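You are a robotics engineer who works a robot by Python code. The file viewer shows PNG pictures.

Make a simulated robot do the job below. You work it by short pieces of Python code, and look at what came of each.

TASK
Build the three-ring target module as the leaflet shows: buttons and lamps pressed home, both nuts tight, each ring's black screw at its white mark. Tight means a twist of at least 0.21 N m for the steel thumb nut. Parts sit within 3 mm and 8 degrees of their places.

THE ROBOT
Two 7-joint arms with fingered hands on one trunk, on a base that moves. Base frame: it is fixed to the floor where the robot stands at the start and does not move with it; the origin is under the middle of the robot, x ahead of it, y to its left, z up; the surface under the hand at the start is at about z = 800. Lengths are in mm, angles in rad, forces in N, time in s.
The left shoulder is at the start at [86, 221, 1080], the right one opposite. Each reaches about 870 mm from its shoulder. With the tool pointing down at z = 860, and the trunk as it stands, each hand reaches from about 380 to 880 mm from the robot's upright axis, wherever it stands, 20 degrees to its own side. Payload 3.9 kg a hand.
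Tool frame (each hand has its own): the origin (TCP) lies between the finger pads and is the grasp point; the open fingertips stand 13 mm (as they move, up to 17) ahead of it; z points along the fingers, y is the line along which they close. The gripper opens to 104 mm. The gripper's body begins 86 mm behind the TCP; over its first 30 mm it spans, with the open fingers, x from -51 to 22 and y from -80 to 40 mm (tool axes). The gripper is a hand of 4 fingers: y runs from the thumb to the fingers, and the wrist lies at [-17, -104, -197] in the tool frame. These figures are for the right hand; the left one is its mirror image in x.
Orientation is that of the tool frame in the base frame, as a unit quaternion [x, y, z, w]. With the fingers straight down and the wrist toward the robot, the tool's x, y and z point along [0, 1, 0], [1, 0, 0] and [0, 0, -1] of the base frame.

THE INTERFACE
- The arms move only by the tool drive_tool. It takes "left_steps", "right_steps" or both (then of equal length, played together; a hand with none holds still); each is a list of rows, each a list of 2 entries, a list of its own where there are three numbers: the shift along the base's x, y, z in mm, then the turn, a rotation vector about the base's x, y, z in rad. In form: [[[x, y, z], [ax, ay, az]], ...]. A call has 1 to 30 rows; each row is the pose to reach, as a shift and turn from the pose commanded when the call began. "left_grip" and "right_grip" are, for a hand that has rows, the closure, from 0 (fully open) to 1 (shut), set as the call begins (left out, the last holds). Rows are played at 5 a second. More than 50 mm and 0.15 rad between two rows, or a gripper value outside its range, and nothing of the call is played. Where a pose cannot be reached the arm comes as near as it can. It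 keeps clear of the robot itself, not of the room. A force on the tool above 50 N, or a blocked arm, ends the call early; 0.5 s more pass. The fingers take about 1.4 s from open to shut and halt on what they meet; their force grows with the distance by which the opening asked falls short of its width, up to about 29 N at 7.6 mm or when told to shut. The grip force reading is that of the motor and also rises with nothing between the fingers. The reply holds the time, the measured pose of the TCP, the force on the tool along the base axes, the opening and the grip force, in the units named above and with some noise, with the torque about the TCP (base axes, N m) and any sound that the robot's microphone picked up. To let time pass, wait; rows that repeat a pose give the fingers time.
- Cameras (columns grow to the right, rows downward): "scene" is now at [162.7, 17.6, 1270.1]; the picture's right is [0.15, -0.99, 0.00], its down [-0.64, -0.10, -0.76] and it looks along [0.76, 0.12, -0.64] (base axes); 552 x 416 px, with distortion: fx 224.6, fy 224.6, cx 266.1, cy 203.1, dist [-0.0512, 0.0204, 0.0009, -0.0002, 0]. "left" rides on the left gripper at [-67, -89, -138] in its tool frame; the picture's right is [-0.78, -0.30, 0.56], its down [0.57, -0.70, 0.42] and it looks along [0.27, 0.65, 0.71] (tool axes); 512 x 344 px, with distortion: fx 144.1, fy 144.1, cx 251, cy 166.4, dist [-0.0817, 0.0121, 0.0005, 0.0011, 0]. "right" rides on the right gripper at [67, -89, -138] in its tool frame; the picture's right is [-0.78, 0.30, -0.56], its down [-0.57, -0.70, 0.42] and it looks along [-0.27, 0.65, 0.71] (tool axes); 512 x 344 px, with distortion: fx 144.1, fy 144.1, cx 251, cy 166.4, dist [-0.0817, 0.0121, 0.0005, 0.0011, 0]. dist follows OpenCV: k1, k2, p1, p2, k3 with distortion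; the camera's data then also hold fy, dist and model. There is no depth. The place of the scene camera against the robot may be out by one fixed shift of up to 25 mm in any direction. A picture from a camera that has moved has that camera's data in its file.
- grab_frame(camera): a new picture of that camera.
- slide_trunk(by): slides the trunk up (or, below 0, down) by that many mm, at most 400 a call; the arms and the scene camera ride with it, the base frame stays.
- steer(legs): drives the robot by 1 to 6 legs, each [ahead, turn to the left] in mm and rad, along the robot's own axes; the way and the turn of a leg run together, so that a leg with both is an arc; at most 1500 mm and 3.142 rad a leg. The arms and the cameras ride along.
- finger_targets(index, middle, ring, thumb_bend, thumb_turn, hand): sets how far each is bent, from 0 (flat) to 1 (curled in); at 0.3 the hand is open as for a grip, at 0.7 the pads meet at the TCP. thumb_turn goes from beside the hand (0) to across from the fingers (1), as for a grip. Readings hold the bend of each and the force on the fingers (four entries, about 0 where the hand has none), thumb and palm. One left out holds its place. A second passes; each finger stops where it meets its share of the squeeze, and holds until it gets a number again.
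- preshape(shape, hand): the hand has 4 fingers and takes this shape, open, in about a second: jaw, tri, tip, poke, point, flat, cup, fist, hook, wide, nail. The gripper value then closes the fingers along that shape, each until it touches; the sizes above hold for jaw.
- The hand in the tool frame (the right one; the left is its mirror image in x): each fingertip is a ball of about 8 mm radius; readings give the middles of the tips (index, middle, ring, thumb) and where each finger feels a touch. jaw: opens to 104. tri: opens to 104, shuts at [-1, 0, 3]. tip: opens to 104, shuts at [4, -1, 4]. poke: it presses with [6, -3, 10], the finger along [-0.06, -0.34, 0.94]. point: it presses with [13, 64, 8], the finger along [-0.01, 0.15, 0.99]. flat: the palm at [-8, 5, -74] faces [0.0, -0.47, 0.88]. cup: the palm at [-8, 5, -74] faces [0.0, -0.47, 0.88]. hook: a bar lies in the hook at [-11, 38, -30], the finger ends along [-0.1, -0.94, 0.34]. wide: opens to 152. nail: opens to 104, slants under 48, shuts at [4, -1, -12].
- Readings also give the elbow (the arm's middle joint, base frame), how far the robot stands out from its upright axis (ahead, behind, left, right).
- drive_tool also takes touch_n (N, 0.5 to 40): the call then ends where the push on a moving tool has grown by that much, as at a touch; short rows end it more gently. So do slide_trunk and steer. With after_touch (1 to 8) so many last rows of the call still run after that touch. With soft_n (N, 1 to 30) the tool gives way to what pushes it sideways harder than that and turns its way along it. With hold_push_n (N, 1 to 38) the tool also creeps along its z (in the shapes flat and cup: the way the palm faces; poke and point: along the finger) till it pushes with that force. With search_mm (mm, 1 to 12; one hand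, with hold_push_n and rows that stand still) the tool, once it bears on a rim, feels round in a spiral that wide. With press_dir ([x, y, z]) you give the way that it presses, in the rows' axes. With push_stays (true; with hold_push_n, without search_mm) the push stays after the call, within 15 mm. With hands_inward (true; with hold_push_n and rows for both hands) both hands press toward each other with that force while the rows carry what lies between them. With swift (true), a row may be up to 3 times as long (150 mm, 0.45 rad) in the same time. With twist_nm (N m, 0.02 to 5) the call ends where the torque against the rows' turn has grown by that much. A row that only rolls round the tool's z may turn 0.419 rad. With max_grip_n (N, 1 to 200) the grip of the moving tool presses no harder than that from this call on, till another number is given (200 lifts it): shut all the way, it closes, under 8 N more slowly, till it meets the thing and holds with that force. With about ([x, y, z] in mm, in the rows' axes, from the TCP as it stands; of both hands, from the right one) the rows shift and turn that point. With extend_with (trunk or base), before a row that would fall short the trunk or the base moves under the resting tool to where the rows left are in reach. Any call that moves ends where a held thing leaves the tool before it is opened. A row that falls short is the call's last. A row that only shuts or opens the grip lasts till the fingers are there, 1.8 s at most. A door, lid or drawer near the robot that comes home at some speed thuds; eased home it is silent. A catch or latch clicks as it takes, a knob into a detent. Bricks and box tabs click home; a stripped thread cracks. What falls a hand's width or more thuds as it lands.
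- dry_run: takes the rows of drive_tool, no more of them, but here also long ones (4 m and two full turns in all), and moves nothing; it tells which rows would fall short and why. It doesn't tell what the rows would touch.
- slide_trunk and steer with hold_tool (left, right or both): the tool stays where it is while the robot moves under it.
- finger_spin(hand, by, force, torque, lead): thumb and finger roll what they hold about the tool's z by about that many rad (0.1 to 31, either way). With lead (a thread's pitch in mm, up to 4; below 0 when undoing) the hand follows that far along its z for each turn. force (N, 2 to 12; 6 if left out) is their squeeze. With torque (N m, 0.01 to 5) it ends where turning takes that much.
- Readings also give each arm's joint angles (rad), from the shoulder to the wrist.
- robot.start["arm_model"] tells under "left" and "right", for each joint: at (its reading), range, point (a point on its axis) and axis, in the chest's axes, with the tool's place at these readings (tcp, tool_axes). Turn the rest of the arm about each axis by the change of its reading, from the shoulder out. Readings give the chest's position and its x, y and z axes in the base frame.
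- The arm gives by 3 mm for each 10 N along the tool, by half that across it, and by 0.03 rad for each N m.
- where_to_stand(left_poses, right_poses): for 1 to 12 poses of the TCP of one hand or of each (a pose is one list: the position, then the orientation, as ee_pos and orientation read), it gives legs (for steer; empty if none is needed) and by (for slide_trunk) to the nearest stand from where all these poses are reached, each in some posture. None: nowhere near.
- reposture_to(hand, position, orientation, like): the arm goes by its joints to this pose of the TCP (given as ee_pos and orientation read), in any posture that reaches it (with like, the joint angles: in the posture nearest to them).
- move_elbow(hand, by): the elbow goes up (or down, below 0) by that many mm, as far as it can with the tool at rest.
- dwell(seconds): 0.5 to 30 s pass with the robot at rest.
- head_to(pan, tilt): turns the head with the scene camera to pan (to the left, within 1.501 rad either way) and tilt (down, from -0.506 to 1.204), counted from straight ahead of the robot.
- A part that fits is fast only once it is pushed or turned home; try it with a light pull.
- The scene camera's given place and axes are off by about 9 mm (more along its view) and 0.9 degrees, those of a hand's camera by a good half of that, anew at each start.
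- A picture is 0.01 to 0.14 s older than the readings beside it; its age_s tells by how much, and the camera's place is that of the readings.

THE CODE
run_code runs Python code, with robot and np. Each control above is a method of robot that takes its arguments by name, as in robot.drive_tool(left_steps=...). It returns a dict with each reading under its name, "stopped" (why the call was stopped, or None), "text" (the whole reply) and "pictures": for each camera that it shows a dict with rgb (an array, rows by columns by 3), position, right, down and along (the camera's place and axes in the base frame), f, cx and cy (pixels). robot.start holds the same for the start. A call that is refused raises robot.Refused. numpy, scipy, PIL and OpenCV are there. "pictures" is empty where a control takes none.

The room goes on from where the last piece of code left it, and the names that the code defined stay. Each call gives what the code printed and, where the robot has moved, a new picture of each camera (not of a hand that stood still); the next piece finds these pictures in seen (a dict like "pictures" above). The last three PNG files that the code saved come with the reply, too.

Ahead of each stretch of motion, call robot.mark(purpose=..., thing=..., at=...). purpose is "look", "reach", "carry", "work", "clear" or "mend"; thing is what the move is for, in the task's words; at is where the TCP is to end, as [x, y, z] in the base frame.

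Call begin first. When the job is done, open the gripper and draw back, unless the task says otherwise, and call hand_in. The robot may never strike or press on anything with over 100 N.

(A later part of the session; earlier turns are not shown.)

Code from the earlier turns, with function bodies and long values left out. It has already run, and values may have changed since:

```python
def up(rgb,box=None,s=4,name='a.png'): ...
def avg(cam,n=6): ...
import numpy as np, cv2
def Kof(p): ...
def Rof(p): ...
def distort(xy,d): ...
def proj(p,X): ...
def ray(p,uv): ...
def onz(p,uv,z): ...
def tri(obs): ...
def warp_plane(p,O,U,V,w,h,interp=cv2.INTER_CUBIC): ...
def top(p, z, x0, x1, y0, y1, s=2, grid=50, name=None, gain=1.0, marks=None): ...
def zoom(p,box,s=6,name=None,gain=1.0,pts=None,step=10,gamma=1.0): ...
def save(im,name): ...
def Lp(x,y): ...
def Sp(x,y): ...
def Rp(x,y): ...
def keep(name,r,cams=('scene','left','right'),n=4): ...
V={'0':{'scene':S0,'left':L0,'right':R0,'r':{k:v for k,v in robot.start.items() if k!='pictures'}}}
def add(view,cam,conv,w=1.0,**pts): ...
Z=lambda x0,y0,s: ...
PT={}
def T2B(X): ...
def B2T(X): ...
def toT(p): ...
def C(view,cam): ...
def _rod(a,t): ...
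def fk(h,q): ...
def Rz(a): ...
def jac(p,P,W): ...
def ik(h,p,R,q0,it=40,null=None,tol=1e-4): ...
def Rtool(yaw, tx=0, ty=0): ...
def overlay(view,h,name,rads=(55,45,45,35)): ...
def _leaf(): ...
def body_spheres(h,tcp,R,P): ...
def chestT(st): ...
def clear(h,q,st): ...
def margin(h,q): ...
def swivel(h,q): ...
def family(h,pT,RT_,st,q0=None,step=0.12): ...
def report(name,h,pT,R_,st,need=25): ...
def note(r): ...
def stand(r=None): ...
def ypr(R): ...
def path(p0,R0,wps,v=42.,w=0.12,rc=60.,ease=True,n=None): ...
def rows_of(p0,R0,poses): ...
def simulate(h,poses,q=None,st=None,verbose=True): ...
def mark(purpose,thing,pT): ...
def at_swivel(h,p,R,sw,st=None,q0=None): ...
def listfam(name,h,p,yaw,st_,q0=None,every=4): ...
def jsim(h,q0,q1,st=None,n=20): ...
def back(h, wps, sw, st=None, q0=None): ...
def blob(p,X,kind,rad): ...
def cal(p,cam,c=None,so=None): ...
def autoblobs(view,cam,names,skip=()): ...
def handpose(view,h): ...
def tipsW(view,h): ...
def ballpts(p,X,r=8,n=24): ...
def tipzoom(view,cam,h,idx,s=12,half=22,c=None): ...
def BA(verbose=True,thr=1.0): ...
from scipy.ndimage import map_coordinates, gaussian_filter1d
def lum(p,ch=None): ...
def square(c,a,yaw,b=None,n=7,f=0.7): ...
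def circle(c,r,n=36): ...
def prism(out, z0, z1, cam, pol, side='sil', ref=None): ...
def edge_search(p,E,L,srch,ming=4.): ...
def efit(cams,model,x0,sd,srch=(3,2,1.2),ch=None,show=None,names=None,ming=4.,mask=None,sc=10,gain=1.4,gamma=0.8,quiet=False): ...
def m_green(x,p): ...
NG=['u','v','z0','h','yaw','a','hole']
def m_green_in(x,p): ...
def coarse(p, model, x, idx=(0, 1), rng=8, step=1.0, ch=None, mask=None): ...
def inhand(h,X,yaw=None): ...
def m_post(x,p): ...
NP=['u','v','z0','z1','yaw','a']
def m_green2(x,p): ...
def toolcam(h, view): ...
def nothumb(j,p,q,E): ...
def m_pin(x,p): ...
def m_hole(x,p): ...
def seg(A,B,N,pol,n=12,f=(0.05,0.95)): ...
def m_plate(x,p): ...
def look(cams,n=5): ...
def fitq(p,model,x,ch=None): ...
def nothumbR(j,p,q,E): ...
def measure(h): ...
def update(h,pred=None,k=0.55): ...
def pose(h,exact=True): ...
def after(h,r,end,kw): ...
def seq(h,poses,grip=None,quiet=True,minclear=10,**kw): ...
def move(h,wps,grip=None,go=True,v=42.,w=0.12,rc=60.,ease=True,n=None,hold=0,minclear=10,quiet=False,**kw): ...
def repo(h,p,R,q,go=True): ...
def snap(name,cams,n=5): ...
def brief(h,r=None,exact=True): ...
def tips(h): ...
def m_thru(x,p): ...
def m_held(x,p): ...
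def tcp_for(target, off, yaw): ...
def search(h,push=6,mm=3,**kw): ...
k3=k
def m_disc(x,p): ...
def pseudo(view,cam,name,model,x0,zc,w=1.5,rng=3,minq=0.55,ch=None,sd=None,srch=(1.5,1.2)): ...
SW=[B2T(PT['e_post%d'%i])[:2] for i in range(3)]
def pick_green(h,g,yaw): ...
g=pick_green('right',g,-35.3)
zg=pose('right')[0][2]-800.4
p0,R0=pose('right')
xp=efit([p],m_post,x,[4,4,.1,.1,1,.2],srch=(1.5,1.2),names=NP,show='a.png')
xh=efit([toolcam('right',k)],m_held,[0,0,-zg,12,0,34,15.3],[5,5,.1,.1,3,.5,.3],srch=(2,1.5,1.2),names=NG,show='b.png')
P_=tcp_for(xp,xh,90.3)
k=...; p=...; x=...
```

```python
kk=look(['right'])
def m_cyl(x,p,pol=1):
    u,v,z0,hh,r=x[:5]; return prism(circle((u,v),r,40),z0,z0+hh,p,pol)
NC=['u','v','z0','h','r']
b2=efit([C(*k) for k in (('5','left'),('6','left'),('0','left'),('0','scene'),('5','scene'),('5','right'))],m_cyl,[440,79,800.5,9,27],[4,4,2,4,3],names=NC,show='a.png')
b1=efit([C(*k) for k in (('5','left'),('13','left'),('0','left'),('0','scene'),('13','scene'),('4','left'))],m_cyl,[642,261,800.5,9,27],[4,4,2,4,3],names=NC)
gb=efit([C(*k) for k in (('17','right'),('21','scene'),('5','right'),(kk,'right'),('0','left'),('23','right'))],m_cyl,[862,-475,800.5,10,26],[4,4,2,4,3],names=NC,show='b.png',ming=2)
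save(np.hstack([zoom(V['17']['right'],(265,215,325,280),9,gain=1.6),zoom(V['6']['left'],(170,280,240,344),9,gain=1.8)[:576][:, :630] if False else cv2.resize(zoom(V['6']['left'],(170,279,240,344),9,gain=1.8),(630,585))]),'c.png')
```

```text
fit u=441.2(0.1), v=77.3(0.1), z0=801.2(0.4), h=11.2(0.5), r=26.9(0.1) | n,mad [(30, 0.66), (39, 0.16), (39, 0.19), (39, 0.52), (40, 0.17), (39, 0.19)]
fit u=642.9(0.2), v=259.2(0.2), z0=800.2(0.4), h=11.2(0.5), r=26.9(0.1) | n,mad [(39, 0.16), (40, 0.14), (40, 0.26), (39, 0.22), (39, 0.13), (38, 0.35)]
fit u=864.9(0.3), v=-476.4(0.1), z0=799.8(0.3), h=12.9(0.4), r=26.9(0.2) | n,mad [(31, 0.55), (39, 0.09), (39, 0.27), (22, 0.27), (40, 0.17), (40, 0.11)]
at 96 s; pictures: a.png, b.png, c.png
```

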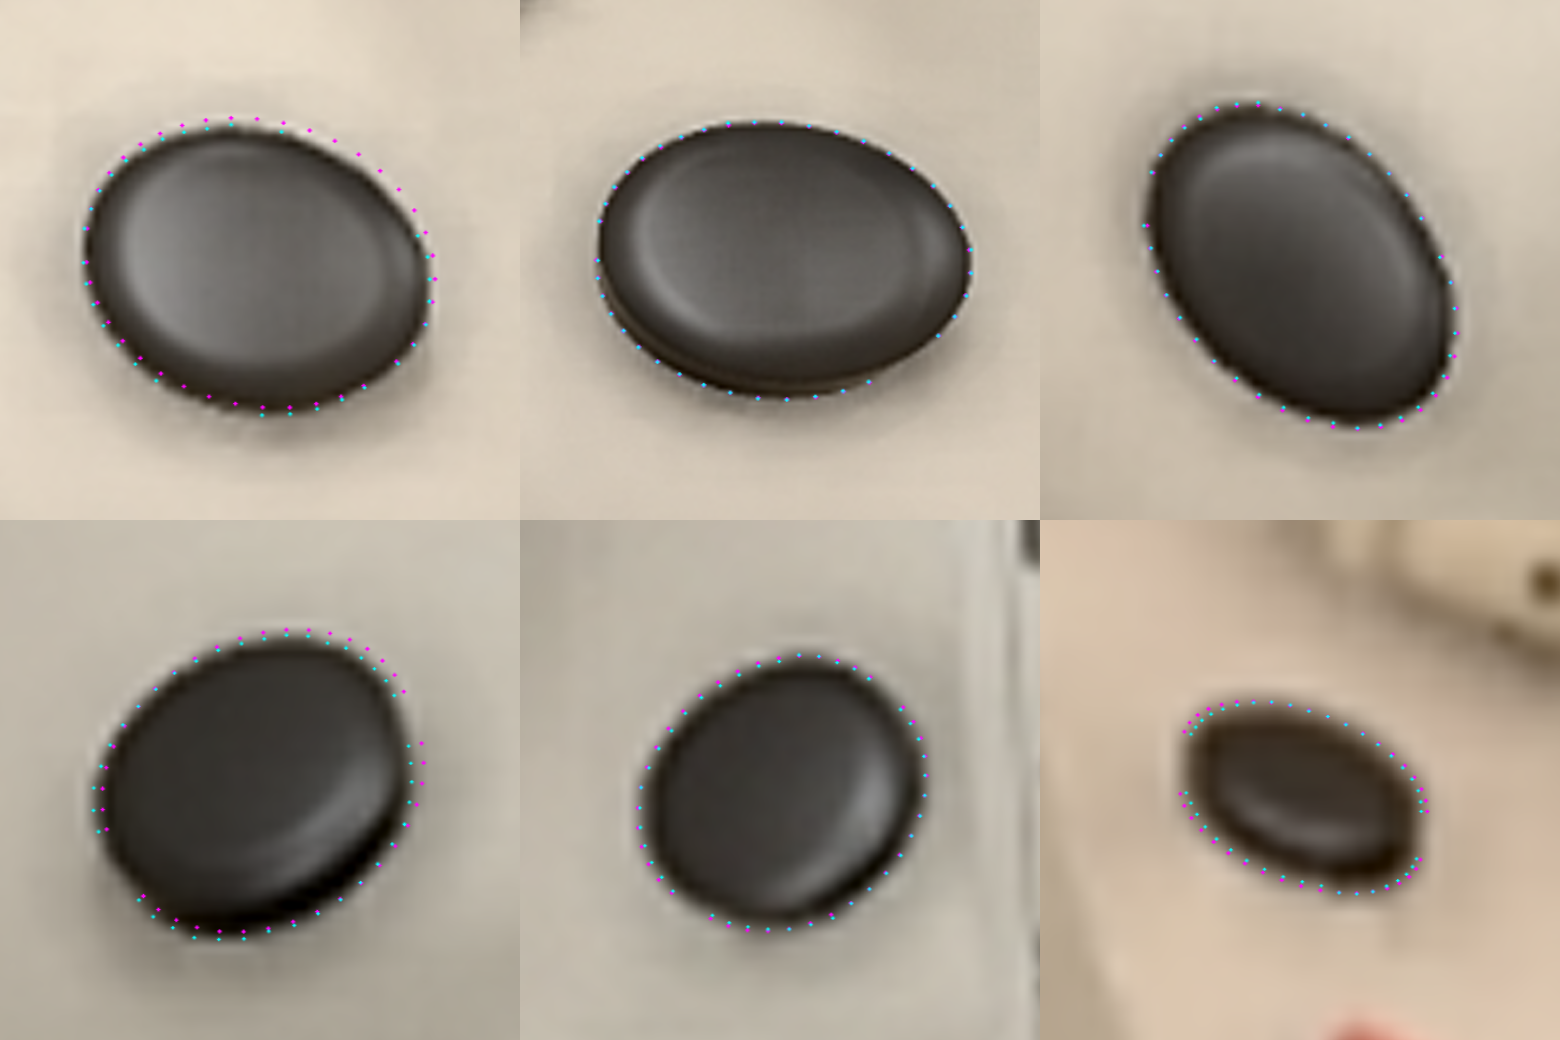

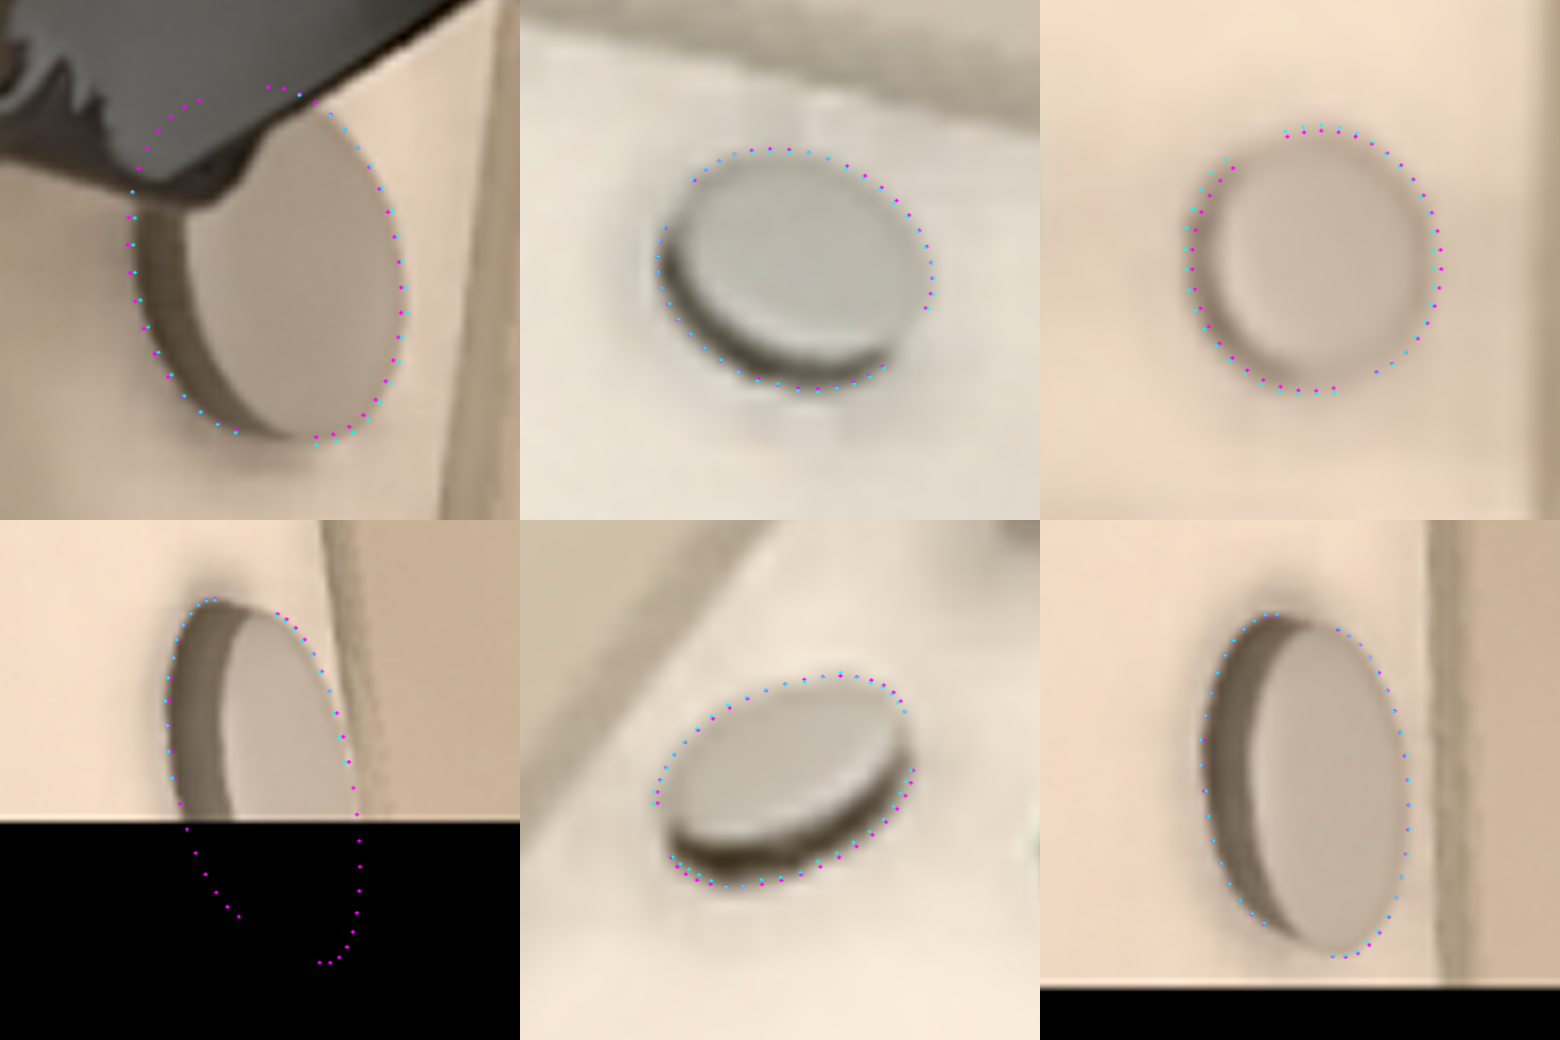

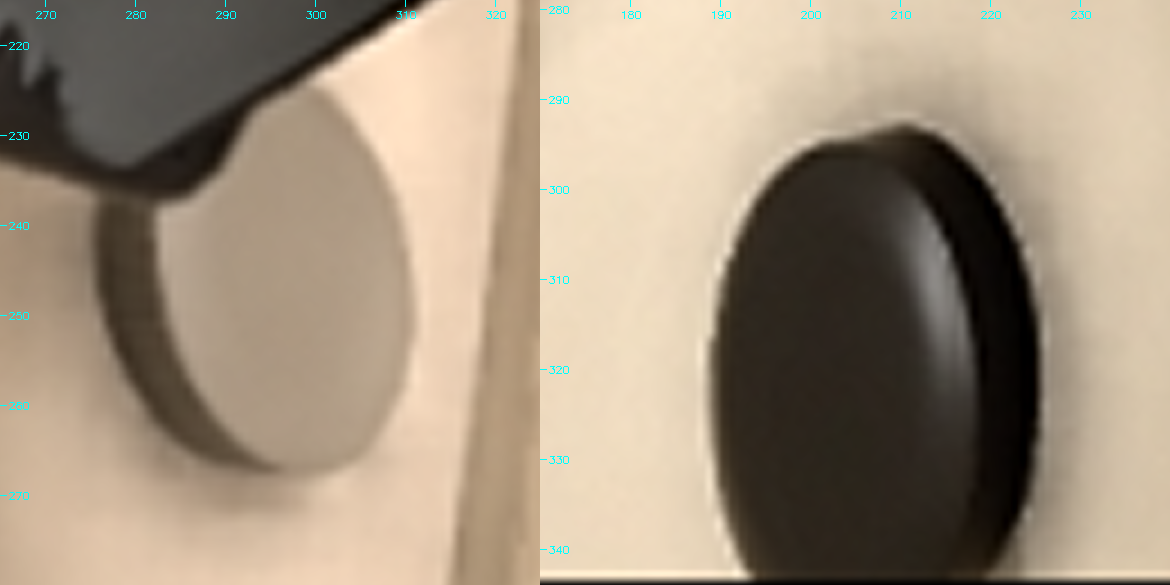

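```python
mark('clear','green guide',(864,-476,900))
p0,R0=pose('right')
r=seq('right',[(p0+[0,0,1],R0)]*3,grip=0.5)
p0,R0=pose('right')
r=move('right',[((p0[0],p0[1],895),R0),((862,-476,900),Rtool(50))],grip=0.33,v=42,rc=35)
kg=look(['right'])
mark('reach','black button',(*b1[:2],814))
r=move('left',[((*b1[:2],838),Rtool(-20))],grip=0.33,v=35)
k=look(['left','scene']); p=C(k,'left')
def thumbmask(h):
    def f(j,p,q,E):
        L=lum(p); X=E[:,:3]+3.0*E[:,3:6]; uv=np.nan_to_num(proj(p,X)); bg=map_coordinates(L,uv[:,::-1].T,order=1)
        return bg>0.62*np.percentile(bg,85)
    return f
x=coarse(p,m_cyl,b1,rng=4); b=efit([p],m_cyl,x,[4,4,.1,.1,.2],srch=(1.5,1.2),names=NC,show='a.png',mask=thumbmask('left'))
x=efit([C(kg,'right')],m_cyl,gb,[4,4,.1,.1,.2],names=NC,show='b.png',ming=2)
```

```text
R t 96.8 [ 626.  -382.8  826.3] ypr [90.2  0.2 -0.1] F [-0.4  0.3 -0.3] M [-0.0, -0.01, 0.0] gap 42.5 gf 0.0 [0.1, 0.0, 0.0, 0.1, 0.0, 0.0] sw 88 q6 -0.66 mg 0.55
sim right 10 rows: ik err 0.0 min clear leaf/wall/table [ 80.  -1. 112.] swivel [88. 88. 89. 90. 90. 89. 89. 88. 87. 87. 87.] margin 0.42 q end [0.92, 0.9, -1.15, 1.42, 1.48, -0.69, -0.33]
R t 99.3 [ 862.9 -475.8  899.6] ypr [50.1 -0.1  0. ] F [-0.3 -0.4 -0.4] M [0.01, 0.03, -0.02] gap 69.2 gf 0.1 [0.0, 0.0, 0.0, 0.0, 0.0, 0.0] sw 87 q6 -0.68 mg 1.11
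sim left 4 rows: ik err 0.0 min clear leaf/wall/table [227.  81. 105.] swivel [135. 133. 132. 131. 131.] margin 0.32 q end [0.07, 1.61, -0.77, 1.51, 2.45, -0.37, -1.08]
L t 100.5 [642.5 259.4 838.2] ypr [-20.    0.1   0.1] F [ 0.6 -0.   0. ] M [0.0, -0.02, 0.04] gap 71.0 gf 0.1 [0.1, 0.1, 0.0, 0.0, 0.0, 0.0] sw 131 q6 -0.36 mg 0.43
fit u=643.2(0.1), v=260.8(0.2), z0=800.2(0.1), h=11.2(0.1), r=27.0(0.1) | n,mad [(30, 0.05)]
fit u=863.6(0.2), v=-477.6(0.2), z0=799.8(0.1), h=12.9(0.1), r=27.0(0.1) | n,mad [(37, 0.1)]
at 101 s; pictures: scene, right, left, a.png, b.png
```

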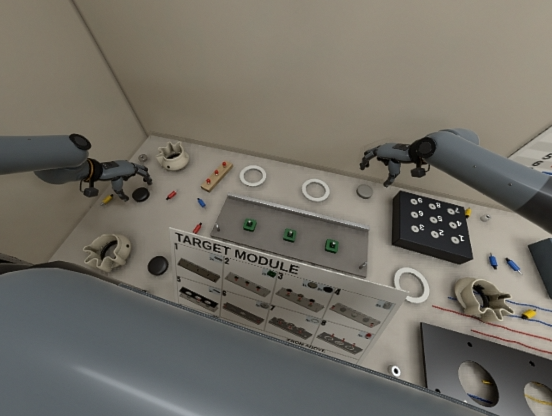

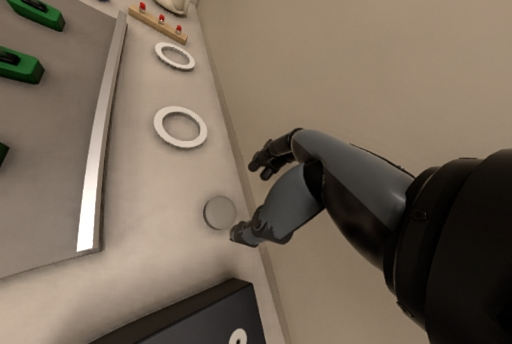

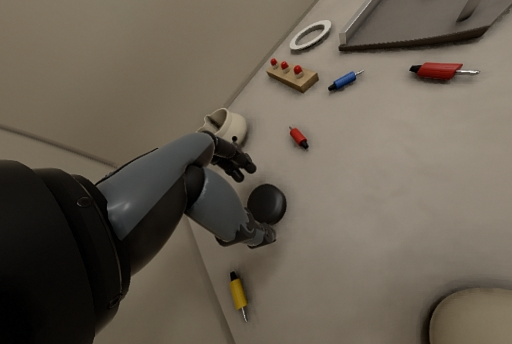

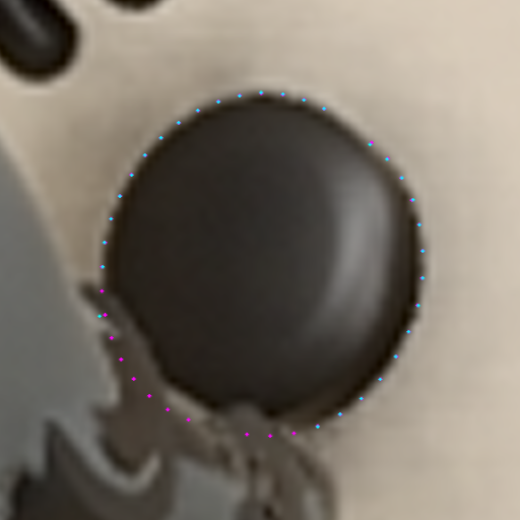

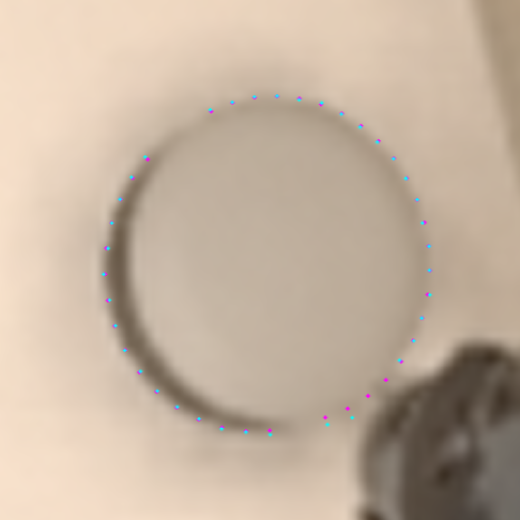

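```python
def grasp(h,xy,z,yaw,gn,R=None,rows=3,touch=4.):
    R=Rtool(yaw) if R is None else R
    r=move(h,[((*xy[:2],z),R)],v=6,quiet=True,touch_n=touch)
    p0,R0=pose(h)
    if r['stopped']: p0=p0+[0,0,0.8]
    r=seq(h,[(p0,R0)]*rows,grip=1.0,max_grip_n=gn); print('tips',tips(h)); return r
r=grasp('left',b,813.3,-20,24)
zg=pose('left')[0][2]-800.4
k=look(['left']); 
xb0=efit([toolcam('left',k)],m_cyl,[0,0,-zg,11.2,27],[4,4,.1,.1,.1],names=NC,show='a.png',mask=thumbmask('left'))
```

```text
L t 102.1 [643.  261.4 813.3] ypr [-20.    0.    0.1] F [ 0.2 -0.5 -0.2] M [0.03, -0.01, 0.02] gap 71.0 gf 0.0 [0.0, 0.0, 0.0, 0.1, 0.0, 0.1] sw 128 q6 -0.38 mg 0.47
L t 104.0 [642.9 261.6 813.3] ypr [-20.    0.1   0.1] F [-0.   0.8 -0.1] M [0.02, -0.02, -0.03] gap 41.4 gf 24.0 [12.3, 12.0, 0.0, 0.0, 23.7, 0.1] sw 128 q6 -0.38 mg 0.47
   > left_touch: [[-8.6, 24.9, 3.5], [9.5, 22.2, 3.6], -, [0.5, -29.3, 2.7]]
tips [[-8.9, 29.7, 3.9], [10.8, 27.4, 4.0], [30.3, -6.0, -58.7], [1.5, -34.4, 2.5]]
fit u=-1.8(0.2), v=-1.6(0.2), z0=-12.9(0.1), h=11.2(0.1), r=27.0(0.1) | n,mad [(17, 0.07)]
at 104 s; pictures: scene, left, a.png
```

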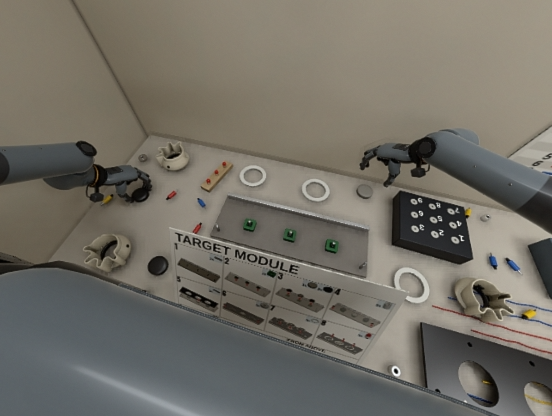

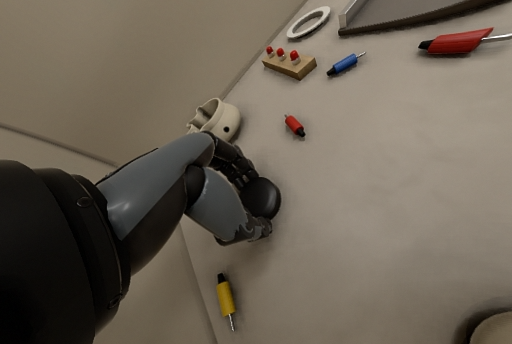

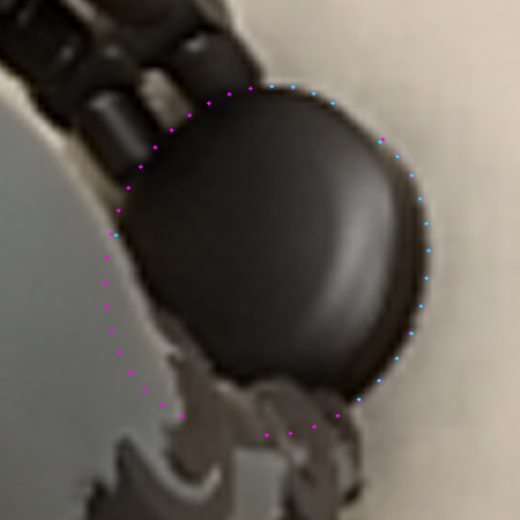

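```python
mark('carry','black button',(*SW[0],845))
p0,R0=pose('left'); P_=tcp_for((628.3,-135.3),xb0,-90)
r=move('left',[((p0[0],p0[1],895),R0),((*P_,900),Rtool(-90)),((*P_,892),Rtool(-90))],v=42,rc=35)
k=look(['left','scene']); p=C(k,'left')
xb=efit([toolcam('left',k)],m_cyl,xb0,[4,4,.1,.1,.1],names=NC,show='a.png',mask=thumbmask('left'),ming=2.5)
def m_gsil(x,p):
    u,v,z0,hh,yaw,a=x[:6]; return prism(square((u,v),a,yaw),z0,z0+hh,p,1)
for i in range(3): efit([p],m_gsil,[*SW[i],811.8,12,0,34.4],[4,4,.1,.1,2,.1],srch=(2,1.5),names=NG,mask=thumbmask('left'),show='b.png' if i==0 else None)
```

```text
sim left 14 rows: ik err 0.1 min clear leaf/wall/table [ 67.  79. 101.] swivel [130. 134. 130. 123. 113. 100.  90.  89.] margin 0.34 q end [0.47, 1.27, -0.93, 2.14, 1.58, -0.83, -0.83]
L t 107.3 [ 630.1 -137.8  891.8] ypr [-89.9  -0.1  -0.1] F [0.3 0.3 0. ] M [-0.02, 0.01, 0.01] gap 40.3 gf 24.5 [12.0, 11.4, 0.0, 0.0, 23.1, 0.0] sw 89 q6 -0.82 mg 0.38
   > left_touch: [[-8.6, 23.3, 3.7], [8.9, 22.3, 5.0], -, [0.0, -29.0, 3.3]]
fit u=-2.0(0.3), v=-1.9(0.2), z0=-12.9(0.1), h=11.2(0.1), r=27.0(0.1) | n,mad [(13, 0.08)]
fit u=628.0(0.2), v=-136.3(1.1), z0=811.8(0.1), h=12.0(0.1), yaw=-0.0(1.2), a=34.4(0.1) | n,mad [(10, 0.09)]
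fit u=627.1(0.3), v=-260.3(0.3), z0=811.8(0.1), h=12.0(0.1), yaw=-1.5(1.3), a=34.4(0.1) | n,mad [(21, 0.09)]
fit u=626.5(0.3), v=-385.7(0.5), z0=811.8(0.1), h=12.0(0.1), yaw=-0.7(1.4), a=34.4(0.1) | n,mad [(26, 0.05)]
at 107 s; pictures: scene, left, a.png, b.png
```

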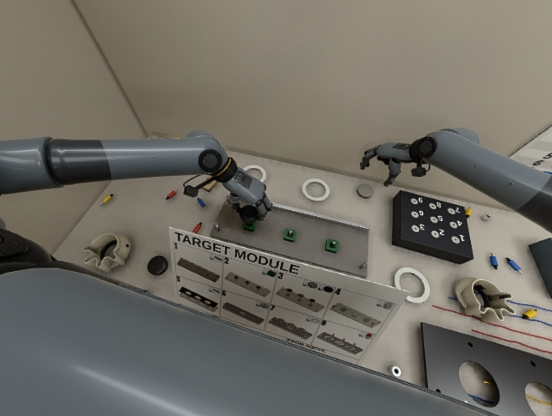

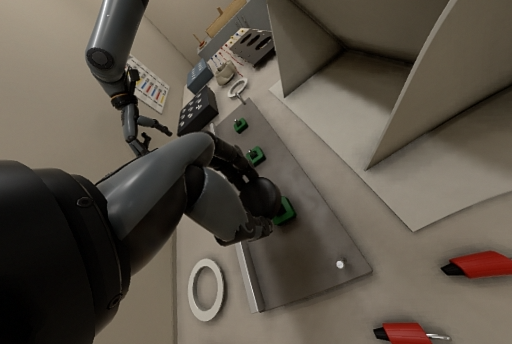

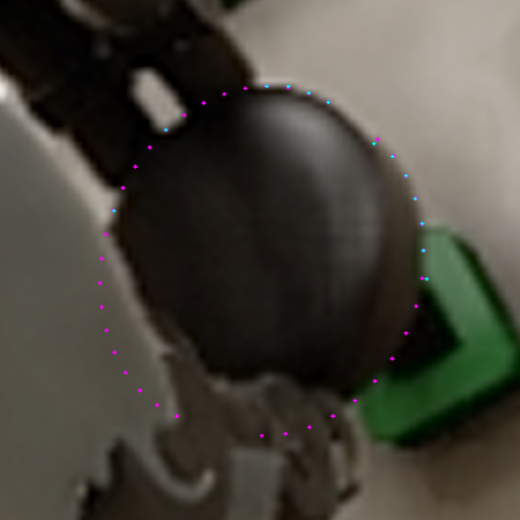

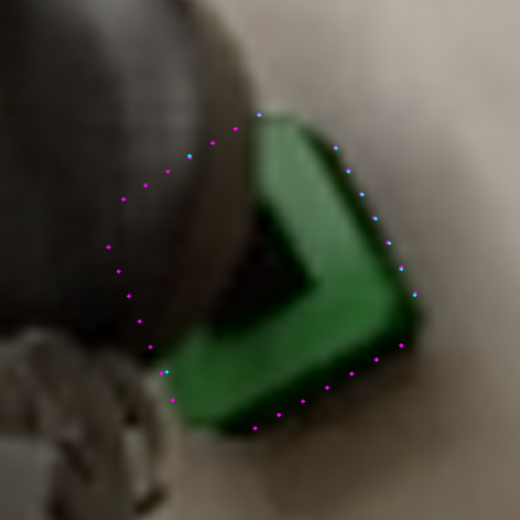

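```python
P_=tcp_for((628.2,-135.3),xb,-90); print(P_)
r=seq('left',[((*P_,z),Rtool(-90)) for z in (887,882,877,872,867,862,859,857,855.5,854,852.5,851,849.5,848,846.5,845,843.5,842,841,840,839,838)],touch_n=3.0)
print('bottom z',pose('left')[0][2]-zg)
```

```text
[ 630.1 -137.3]
L t 111.0 [ 629.5 -137.1  849.6] ypr [-89.8  -0.2  -0.1] F [-0.4 -1.3  1.2] M [-0.01, -0.05, -0.03] gap 40.3 gf 23.8 [12.5, 11.8, 0.0, 0.1, 23.3, 0.0] sw 88 q6 -0.78 mg 0.47
   > left_touch: [[-8.2, 23.8, 4.2], [8.8, 22.3, 3.8], -, [0.2, -29.1, 2.2]]
   > heard: snap
   > stopped in row 16 (left hand): the force on the tool changed by as much as was asked; the commanded pose now lies on the row's line, as far along as the tool got
bottom z 836.6960571341475
at 111 s; pictures: scene, left
```

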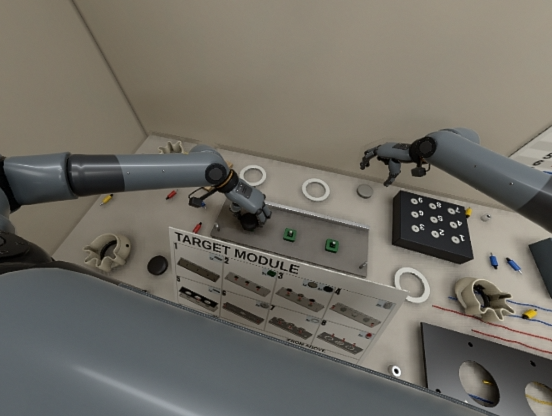

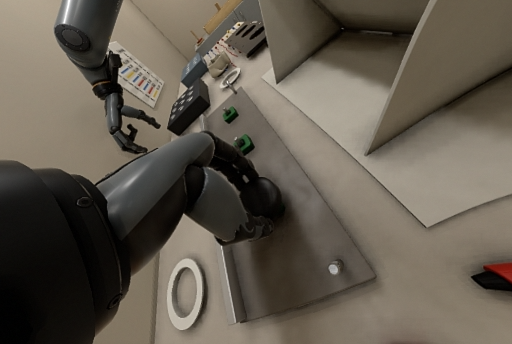

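```python
def push(h,n,rows=8,**kw):
    r=note(robot.drive_tool(**{h+'_steps':[[[0,0,0],[0,0,0]]]*rows},hold_push_n=n,**kw)); update(h); brief(h); return r
mark('work','black button',(*SW[0],848))
r=push('left',14,8)
print('bottom z',pose('left')[0][2]-zg)
k=look(['left','right'])
efit([toolcam('left',k)],m_cyl,xb0,[4,4,.1,.1,.1],names=NC,mask=thumbmask('left'),ming=2.5)
zoom(V[k]['right'],(0,0,200,120),7,'a.png',gain=1.4)
```

```text
L t 112.8 [ 630.2 -137.8  847.9] ypr [-89.9  -0.1   0.2] F [-3.8  1.3 13.7] M [0.09, 0.04, -0.04] gap 41.2 gf 24.3 [12.5, 12.1, 0.1, 0.0, 25.6, 0.0] sw 88 q6 -0.78 mg 0.48
   > left_touch: [[-8.0, 24.4, 3.9], [9.2, 21.3, 4.1], -, [0.1, -29.6, 2.3]]
bottom z 834.9256094267544
fit u=-1.9(0.3), v=-1.9(0.2), z0=-12.9(0.1), h=11.2(0.1), r=27.0(0.1) | n,mad [(12, 0.06)]
at 113 s; pictures: scene, a.png
```

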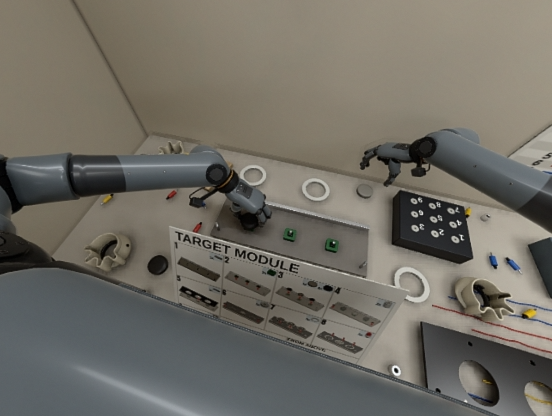

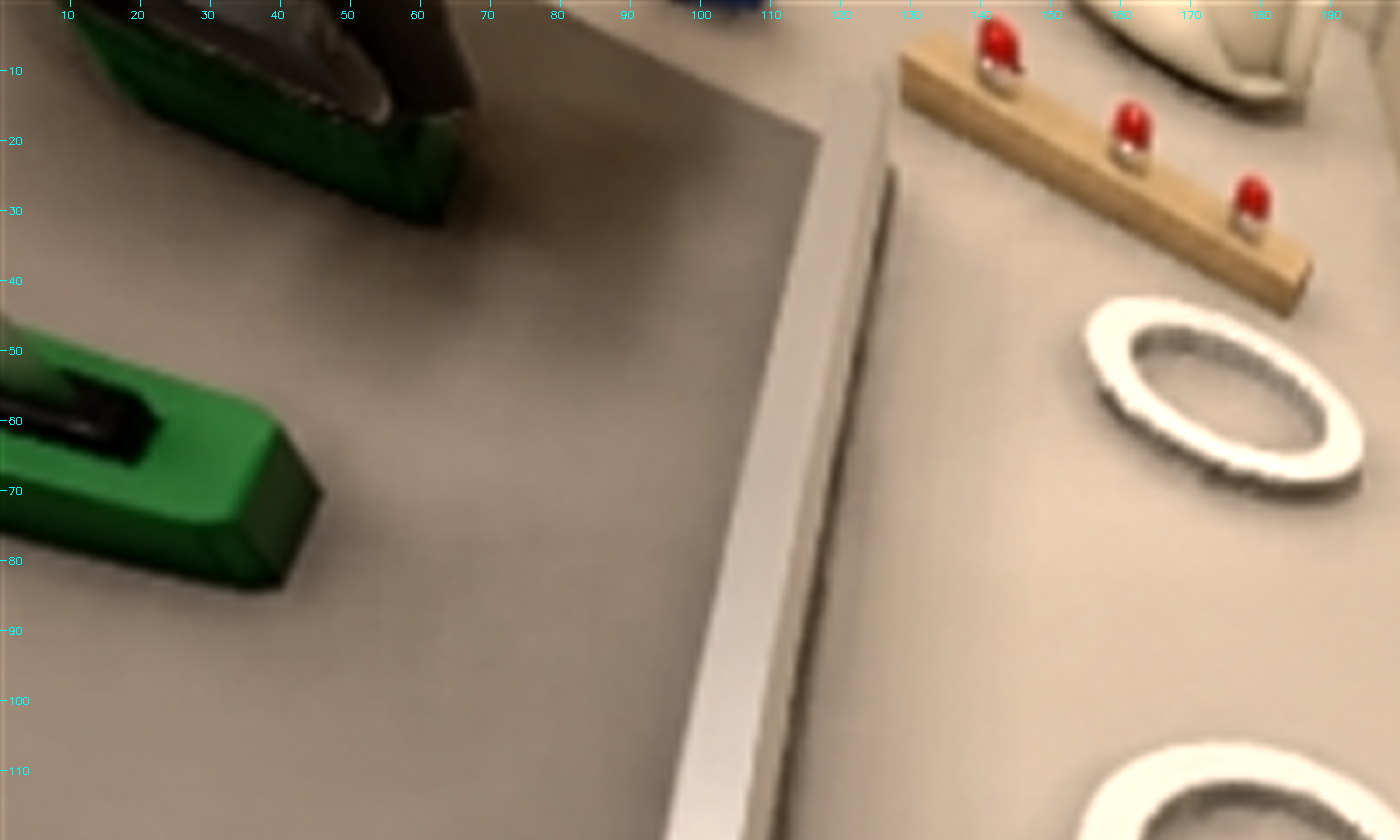

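```python
def rel(h,d,n=2,hold=2,grip=None,**kw):
    d=np.array(d,float); rows=[[T2B(d*min(1,(i+1)/n)).tolist(),[0,0,0]] for i in range(n+hold)]
    a={h+'_steps':rows}
    if grip is not None: a[h+'_grip']=grip
    r=note(robot.drive_tool(**a,**kw)); update(h); brief(h); return r
r=rel('left',(0,0,2.5))
if r['left_ft_force'][2]>-2: r=rel('left',(0,0,1.5))
```

```text
L t 113.6 [ 629.9 -137.5  848.3] ypr [-89.8  -0.1   0. ] F [-3.   0.   8.9] M [0.14, -0.0, 0.03] gap 41.2 gf 24.3 [13.0, 12.5, 0.0, 0.1, 24.5, 0.1] sw 88 q6 -0.78 mg 0.48
   > left_touch: [[-8.0, 24.3, 4.1], [9.1, 21.5, 3.5], -, [-0.3, -28.2, 3.4]]
L t 114.5 [ 629.4 -137.7  848.3] ypr [-89.8  -0.1   0.1] F [-2.  -0.4  6.3] M [0.08, 0.01, 0.01] gap 40.9 gf 23.8 [13.0, 12.4, 0.0, 0.0, 23.7, 0.1] sw 88 q6 -0.78 mg 0.47
   > left_touch: [[-7.8, 24.7, 3.7], [9.3, 21.0, 4.1], -, [-0.1, -29.0, 2.9]]
at 115 s; pictures: scene
```

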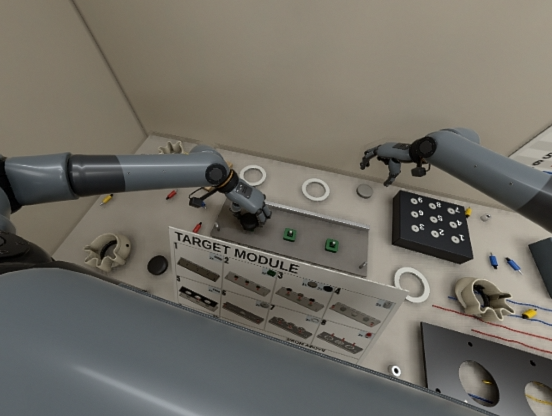

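```python
r=rel('left',(0,0,5.2),n=3,hold=2)
```

```text
L t 115.6 [ 630.2 -137.1  849.4] ypr [-89.8  -0.1  -0.3] F [-2.3 -2.2 -4.6] M [-0.03, 0.0, 0.01] gap 40.2 gf 23.7 [13.1, 11.7, 0.1, 0.1, 22.7, 0.1] sw 88 q6 -0.79 mg 0.47
   > left_touch: [[-8.3, 24.0, 4.0], [9.0, 21.6, 5.1], -, [-0.6, -29.4, 3.0]]
at 116 s; pictures: scene
```

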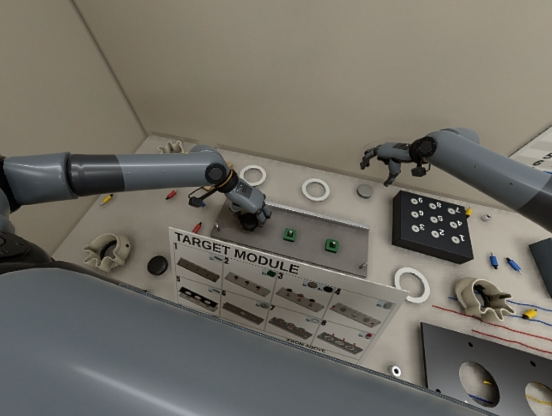

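```python
p0,R0=pose('left')
for yaw in (-40,-60,-80):
    print(yaw)
    o=simulate('left',path(p0,R0,[((p0[0],p0[1],895),R0),((590,40,900),Rtool(-80)),((441,77,890),Rtool(yaw)),((441,77,814),Rtool(yaw))],rc=40))
    o=simulate('left',path((441,77,814),Rtool(yaw),[((441,77,895),Rtool(yaw)),((600,20,900),Rtool(-85)),((640,-150,900),Rtool(-100)),((*SW[2],900),Rtool(-100)),((*SW[2],849),Rtool(-100))],rc=40),o[-1][0])
for y in (-90,-105,-120): listfam('sw3','left',(*SW[2],849),y,stand(),np.array([0.79, 0.59, -1.35, 1.81, 1.03, -0.76, -0.24]),5)
```

```text
-40
sim left 15 rows: ik err 48.3 min clear leaf/wall/table [ 69. 170. 115.] swivel [ 89.  98. 112. 127. 143. 148. 149. 153. 153.] margin 0.00 q end [1.46, 2.04, -2.57, 2.22, 2.86, -0.07, -1.88]
sim left 22 rows: ik err 25.4 min clear leaf/wall/table [ 83. 177. 116.] swivel [151. 145. 133. 122. 111. 104.  99.  97.  97.] margin 0.00 q end [1.19, 0.61, -1.7, 1.79, 1.42, -0.5, -0.37]
-60
sim left 13 rows: ik err 0.1 min clear leaf/wall/table [ 69. 169.  81.] swivel [ 89.  98. 111. 128. 148. 152. 147. 147.] margin 0.00 q end [-0.72, 1.76, -0.31, 2.07, 2.68, -0.3, -1.92]
sim left 19 rows: ik err 0.1 min clear leaf/wall/table [-16. 169. 101.] swivel [150. 103.  93.  76.  63.  53.  50.  50.] margin 0.00 q end [0.59, 0.45, -1.07, 1.76, 1.08, -1.06, -0.61]
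-80
sim left 13 rows: ik err 0.1 min clear leaf/wall/table [ 64. 169.  81.] swivel [ 89.  98. 111. 126. 145. 151. 147. 147.] margin 0.08 q end [-0.12, 1.8, -0.88, 2.06, 2.55, -0.48, -2.02]
sim left 19 rows: ik err 0.1 min clear leaf/wall/table [  9. 169. 101.] swivel [149. 140. 108.  87.  73.  62.  59.  59.] margin 0.07 q end [0.69, 0.51, -1.18, 1.77, 1.15, -0.96, -0.56]
sw3 left chest 1290.9
   sw   26 [0.31, 0.25, -0.84, 1.78, 0.76, -1.23, -0.6] [-44. 247.  90.]
   sw   39 [0.44, 0.38, -0.97, 1.8, 0.86, -1.1, -0.48] [-40. 247. 112.]
   sw   52 [0.58, 0.49, -1.12, 1.81, 0.94, -0.97, -0.37] [-18. 247. 116.]
   sw   64 [0.73, 0.57, -1.28, 1.83, 1.01, -0.83, -0.26] [ 18. 247. 116.]
   sw   76 [0.89, 0.62, -1.45, 1.83, 1.05, -0.69, -0.15] [ 54. 247. 116.]
   sw   87 [1.05, 0.64, -1.62, 1.84, 1.08, -0.55, -0.04] [ 85. 247. 116.]
   sw   98 [1.2, 0.63, -1.79, 1.84, 1.07, -0.41, 0.1] [ 92. 247. 116.]
   sw  107 [1.34, 0.6, -1.94, 1.83, 1.0, -0.28, 0.26] [ 92. 247. 116.]
   sw  113 [1.42, 0.57, -2.05, 1.81, 0.87, -0.18, 0.46] [ 92. 247. 116.]
   sw  117 [1.47, 0.55, -2.12, 1.79, 0.7, -0.11, 0.68] [ 92. 247. 116.]
   sw  119 [1.49, 0.53, -2.17, 1.75, 0.51, -0.06, 0.89] [ 92. 247. 116.]
   sw  119 [1.5, 0.52, -2.19, 1.72, 0.3, -0.02, 1.1] [ 92. 247. 116.]
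sw3 left chest 1290.9
   sw   27 [0.39, 0.22, -0.81, 1.69, 0.92, -1.34, -0.87] [-44. 220.  97.]
   sw   40 [0.51, 0.35, -0.94, 1.71, 1.05, -1.21, -0.78] [-39. 220. 116.]
   sw   53 [0.64, 0.45, -1.09, 1.73, 1.17, -1.07, -0.7] [ -7. 220. 116.]
   sw   66 [0.79, 0.53, -1.25, 1.74, 1.28, -0.92, -0.64] [ 32. 220. 116.]
   sw   79 [0.95, 0.58, -1.41, 1.75, 1.38, -0.77, -0.6] [ 68. 220. 116.]
   sw   91 [1.11, 0.6, -1.58, 1.75, 1.49, -0.63, -0.57] [102. 220. 116.]
   sw  103 [1.27, 0.58, -1.74, 1.75, 1.62, -0.48, -0.57] [114. 220. 116.]
   sw  114 [1.41, 0.54, -1.89, 1.74, 1.79, -0.36, -0.61] [114. 220. 116.]
   sw  124 [1.52, 0.49, -1.98, 1.73, 2.0, -0.27, -0.72] [114. 220. 116.]
   sw  130 [1.59, 0.44, -2.03, 1.7, 2.23, -0.23, -0.88] [114. 220. 116.]
   sw  135 [1.64, 0.4, -2.07, 1.67, 2.46, -0.22, -1.06] [114. 220. 116.]
   sw  140 [1.68, 0.37, -2.1, 1.63, 2.69, -0.23, -1.24] [114. 220. 116.]
sw3 left chest 1290.9
   sw   29 [0.48, 0.19, -0.8, 1.58, 1.06, -1.45, -1.1] [-48. 197. 109.]
   sw   43 [0.59, 0.31, -0.94, 1.6, 1.21, -1.32, -1.04] [-43. 197. 116.]
   sw   56 [0.72, 0.4, -1.09, 1.62, 1.35, -1.18, -1.0] [ -2. 197. 116.]
   sw   69 [0.86, 0.47, -1.24, 1.63, 1.49, -1.04, -0.97] [ 40. 197. 116.]
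   sw   82 [1.01, 0.51, -1.4, 1.63, 1.63, -0.9, -0.97] [ 76. 197. 116.]
   sw   94 [1.16, 0.52, -1.56, 1.63, 1.79, -0.77, -0.99] [109. 197. 116.]
   sw  106 [1.3, 0.51, -1.71, 1.61, 1.97, -0.65, -1.05] [109. 197. 116.]
   sw  116 [1.43, 0.47, -1.83, 1.59, 2.17, -0.57, -1.15] [109. 197. 116.]
   sw  125 [1.53, 0.42, -1.93, 1.56, 2.39, -0.51, -1.28] [109. 197. 116.]
   sw  133 [1.6, 0.36, -2.01, 1.52, 2.61, -0.49, -1.42] [109. 197. 116.]
   sw  141 [1.67, 0.31, -2.08, 1.47, 2.84, -0.48, -1.58] [109. 197. 116.]
at 116 s; pictures: none, as the robot has not moved
```

```python
o=simulate('left',path(p0,R0,[((p0[0],p0[1],900),R0)])); qa=o[-1][0]
qend=at_swivel('left',(*SW[2],905),Rtool(-105),92,q0=np.array([1.11, 0.6, -1.58, 1.75, 1.49, -0.63, -0.57])); print(np.round(qend,2))
for yaw in (-50,-70,-90):
    F=family('left',(441,77,900),Rtool(yaw),stand(),q0=np.array([-0.6,1.2,0.1,2.2,1.6,-0.8,-1.2]),step=0.06)
    for sw in (80,100,120):
        q=min(F,key=lambda q:abs(swivel('left',q)-sw)); print(yaw,sw,np.round(q,2).tolist(),'mg %.2f'%margin('left',q))
        jsim('left',qa,q); jsim('left',q,qend)
```

```text
sim left 3 rows: ik err 0.0 min clear leaf/wall/table [ 73. 197. 131.] swivel [89. 89. 90. 90.] margin 0.36 q end [0.49, 1.29, -0.93, 2.15, 1.6, -0.83, -0.82]
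[ 1.2  0.7 -1.5  1.9  1.5 -0.7 -0.5]
-50 80 [-1.07, 0.72, 0.45, 2.41, 1.45, -1.03, -1.05] mg 0.08
joint path: min clear [ 13. 197. 132.] tcp [[630.0, -137.0, 900.0], [599.0, -163.0, 900.0], [579.0, -148.0, 902.0], [554.0, -92.0, 898.0], [503.0, -2.0, 893.0]]
joint path: min clear [-17. 220. 105.] tcp [[441.0, 77.0, 900.0], [556.0, -85.0, 893.0], [609.0, -250.0, 928.0], [600.0, -370.0, 950.0], [590.0, -410.0, 929.0]]
-50 100 [-1.15, 0.87, 0.45, 2.41, 1.53, -0.88, -1.04] mg 0.00
joint path: min clear [ 15. 196. 126.] tcp [[630.0, -137.0, 900.0], [598.0, -153.0, 895.0], [573.0, -133.0, 894.0], [543.0, -78.0, 890.0], [495.0, 5.0, 890.0]]
joint path: min clear [ -8. 220.  95.] tcp [[441.0, 77.0, 900.0], [544.0, -67.0, 884.0], [603.0, -225.0, 911.0], [604.0, -351.0, 936.0], [595.0, -402.0, 924.0]]
-50 120 [-1.15, 0.87, 0.45, 2.41, 1.53, -0.88, -1.04] mg 0.00
joint path: min clear [ 15. 196. 126.] tcp [[630.0, -137.0, 900.0], [598.0, -153.0, 895.0], [573.0, -133.0, 894.0], [543.0, -78.0, 890.0], [495.0, 5.0, 890.0]]
joint path: min clear [ -8. 220.  95.] tcp [[441.0, 77.0, 900.0], [544.0, -67.0, 884.0], [603.0, -225.0, 911.0], [604.0, -351.0, 936.0], [595.0, -402.0, 924.0]]
-70 80 [-0.97, 0.82, 0.45, 2.34, 1.59, -1.23, -1.31] mg 0.18
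joint path: min clear [ 36. 197. 138.] tcp [[630.0, -137.0, 900.0], [602.0, -148.0, 899.0], [579.0, -127.0, 899.0], [550.0, -73.0, 895.0], [499.0, 7.0, 893.0]]
joint path: min clear [ -0. 211. 110.] tcp [[441.0, 77.0, 900.0], [549.0, -73.0, 888.0], [605.0, -229.0, 916.0], [606.0, -348.0, 938.0], [599.0, -398.0, 925.0]]
-70 100 [-1.13, 1.11, 0.46, 2.32, 1.78, -0.95, -1.35] mg 0.02
joint path: min clear [ 41. 188. 129.] tcp [[630.0, -137.0, 900.0], [599.0, -129.0, 892.0], [568.0, -97.0, 886.0], [532.0, -44.0, 883.0], [484.0, 23.0, 888.0]]
joint path: min clear [ 14. 211.  91.] tcp [[441.0, 77.0, 900.0], [528.0, -35.0, 875.0], [595.0, -178.0, 887.0], [613.0, -308.0, 913.0], [608.0, -382.0, 917.0]]
-70 120 [-1.15, 1.15, 0.47, 2.32, 1.8, -0.92, -1.35] mg 0.00
joint path: min clear [ 42. 187. 128.] tcp [[630.0, -137.0, 900.0], [598.0, -126.0, 891.0], [567.0, -93.0, 885.0], [530.0, -40.0, 882.0], [482.0, 25.0, 887.0]]
joint path: min clear [ 16. 210.  89.] tcp [[441.0, 77.0, 900.0], [526.0, -30.0, 874.0], [594.0, -171.0, 884.0], [614.0, -303.0, 910.0], [609.0, -380.0, 916.0]]
-90 80 [-0.87, 0.93, 0.4, 2.27, 1.66, -1.39, -1.54] mg 0.24
joint path: min clear [ 45. 196. 143.] tcp [[630.0, -137.0, 900.0], [603.0, -133.0, 897.0], [577.0, -105.0, 894.0], [543.0, -53.0, 891.0], [493.0, 17.0, 891.0]]
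joint path: min clear [ 14. 211. 114.] tcp [[441.0, 77.0, 900.0], [540.0, -59.0, 882.0], [599.0, -205.0, 901.0], [611.0, -323.0, 923.0], [607.0, -384.0, 920.0]]
-90 100 [-1.02, 1.23, 0.41, 2.26, 1.86, -1.12, -1.59] mg 0.13
joint path: min clear [ 46. 183. 135.] tcp [[630.0, -137.0, 900.0], [600.0, -113.0, 890.0], [566.0, -74.0, 883.0], [527.0, -23.0, 881.0], [480.0, 34.0, 887.0]]
joint path: min clear [ 29. 195.  96.] tcp [[441.0, 77.0, 900.0], [521.0, -21.0, 871.0], [589.0, -153.0, 876.0], [617.0, -283.0, 900.0], [615.0, -368.0, 911.0]]
-90 120 [-1.13, 1.41, 0.45, 2.24, 2.0, -0.97, -1.65] mg 0.02
joint path: min clear [ 46. 175. 134.] tcp [[630.0, -137.0, 900.0], [598.0, -100.0, 887.0], [560.0, -53.0, 879.0], [518.0, -2.0, 878.0], [473.0, 46.0, 887.0]]
joint path: min clear [ 37. 182.  88.] tcp [[441.0, 77.0, 900.0], [512.0, 7.0, 869.0], [583.0, -116.0, 865.0], [621.0, -256.0, 888.0], [620.0, -358.0, 907.0]]
at 116 s; pictures: none, as the robot has not moved
```

```python
for yaw in (-85,-100):
    o=simulate('left',path(p0,R0,[((p0[0],p0[1],895),R0),((570,20,895),Rtool(-90)),((441,77,875),Rtool(yaw)),((441,77,814),Rtool(yaw))],rc=40)); print(np.round([x[4] for x in o],2).tolist())
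    o=simulate('left',path((441,77,814),Rtool(yaw),[((441,77,870),Rtool(yaw)),((520,60,915),Rtool(yaw))],rc=30),o[-1][0])
    jsim('left',o[-1][0],qend)
```

```text
sim left 12 rows: ik err 0.1 min clear leaf/wall/table [ 65. 169.  81.] swivel [ 89.  98. 111. 128. 145. 146. 145.] margin 0.26 q end [-0.1, 1.78, -0.89, 2.06, 2.48, -0.53, -2.0]
[0.43, 0.37, 0.34, 0.35, 0.37, 0.37, 0.35, 0.33, 0.26, 0.26, 0.34, 0.39]
sim left 6 rows: ik err 0.0 min clear leaf/wall/table [ 65. 172.  97.] swivel [146. 148. 146. 141. 138. 136. 136.] margin 0.21 q end [0.01, 1.97, -0.69, 2.17, 2.55, -0.66, -1.77]
joint path: min clear [ 80. 170. 117.] tcp [[520.0, 60.0, 915.0], [565.0, -5.0, 889.0], [606.0, -98.0, 876.0], [633.0, -207.0, 879.0], [637.0, -315.0, 894.0]]
sim left 12 rows: ik err 0.0 min clear leaf/wall/table [ 56. 168.  81.] swivel [ 89.  98. 111. 126. 140. 139. 138.] margin 0.34 q end [-0.06, 1.74, -0.87, 2.05, 2.27, -0.69, -2.01]
[0.43, 0.37, 0.34, 0.35, 0.37, 0.38, 0.37, 0.35, 0.34, 0.38, 0.43, 0.46]
sim left 6 rows: ik err 0.0 min clear leaf/wall/table [ 55. 170.  97.] swivel [140. 142. 140. 135. 131. 130. 130.] margin 0.35 q end [0.07, 1.89, -0.69, 2.13, 2.39, -0.86, -1.82]
joint path: min clear [ 77. 170. 125.] tcp [[520.0, 60.0, 915.0], [567.0, -6.0, 887.0], [609.0, -100.0, 875.0], [636.0, -207.0, 879.0], [639.0, -314.0, 894.0]]
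at 116 s; pictures: none, as the robot has not moved
```

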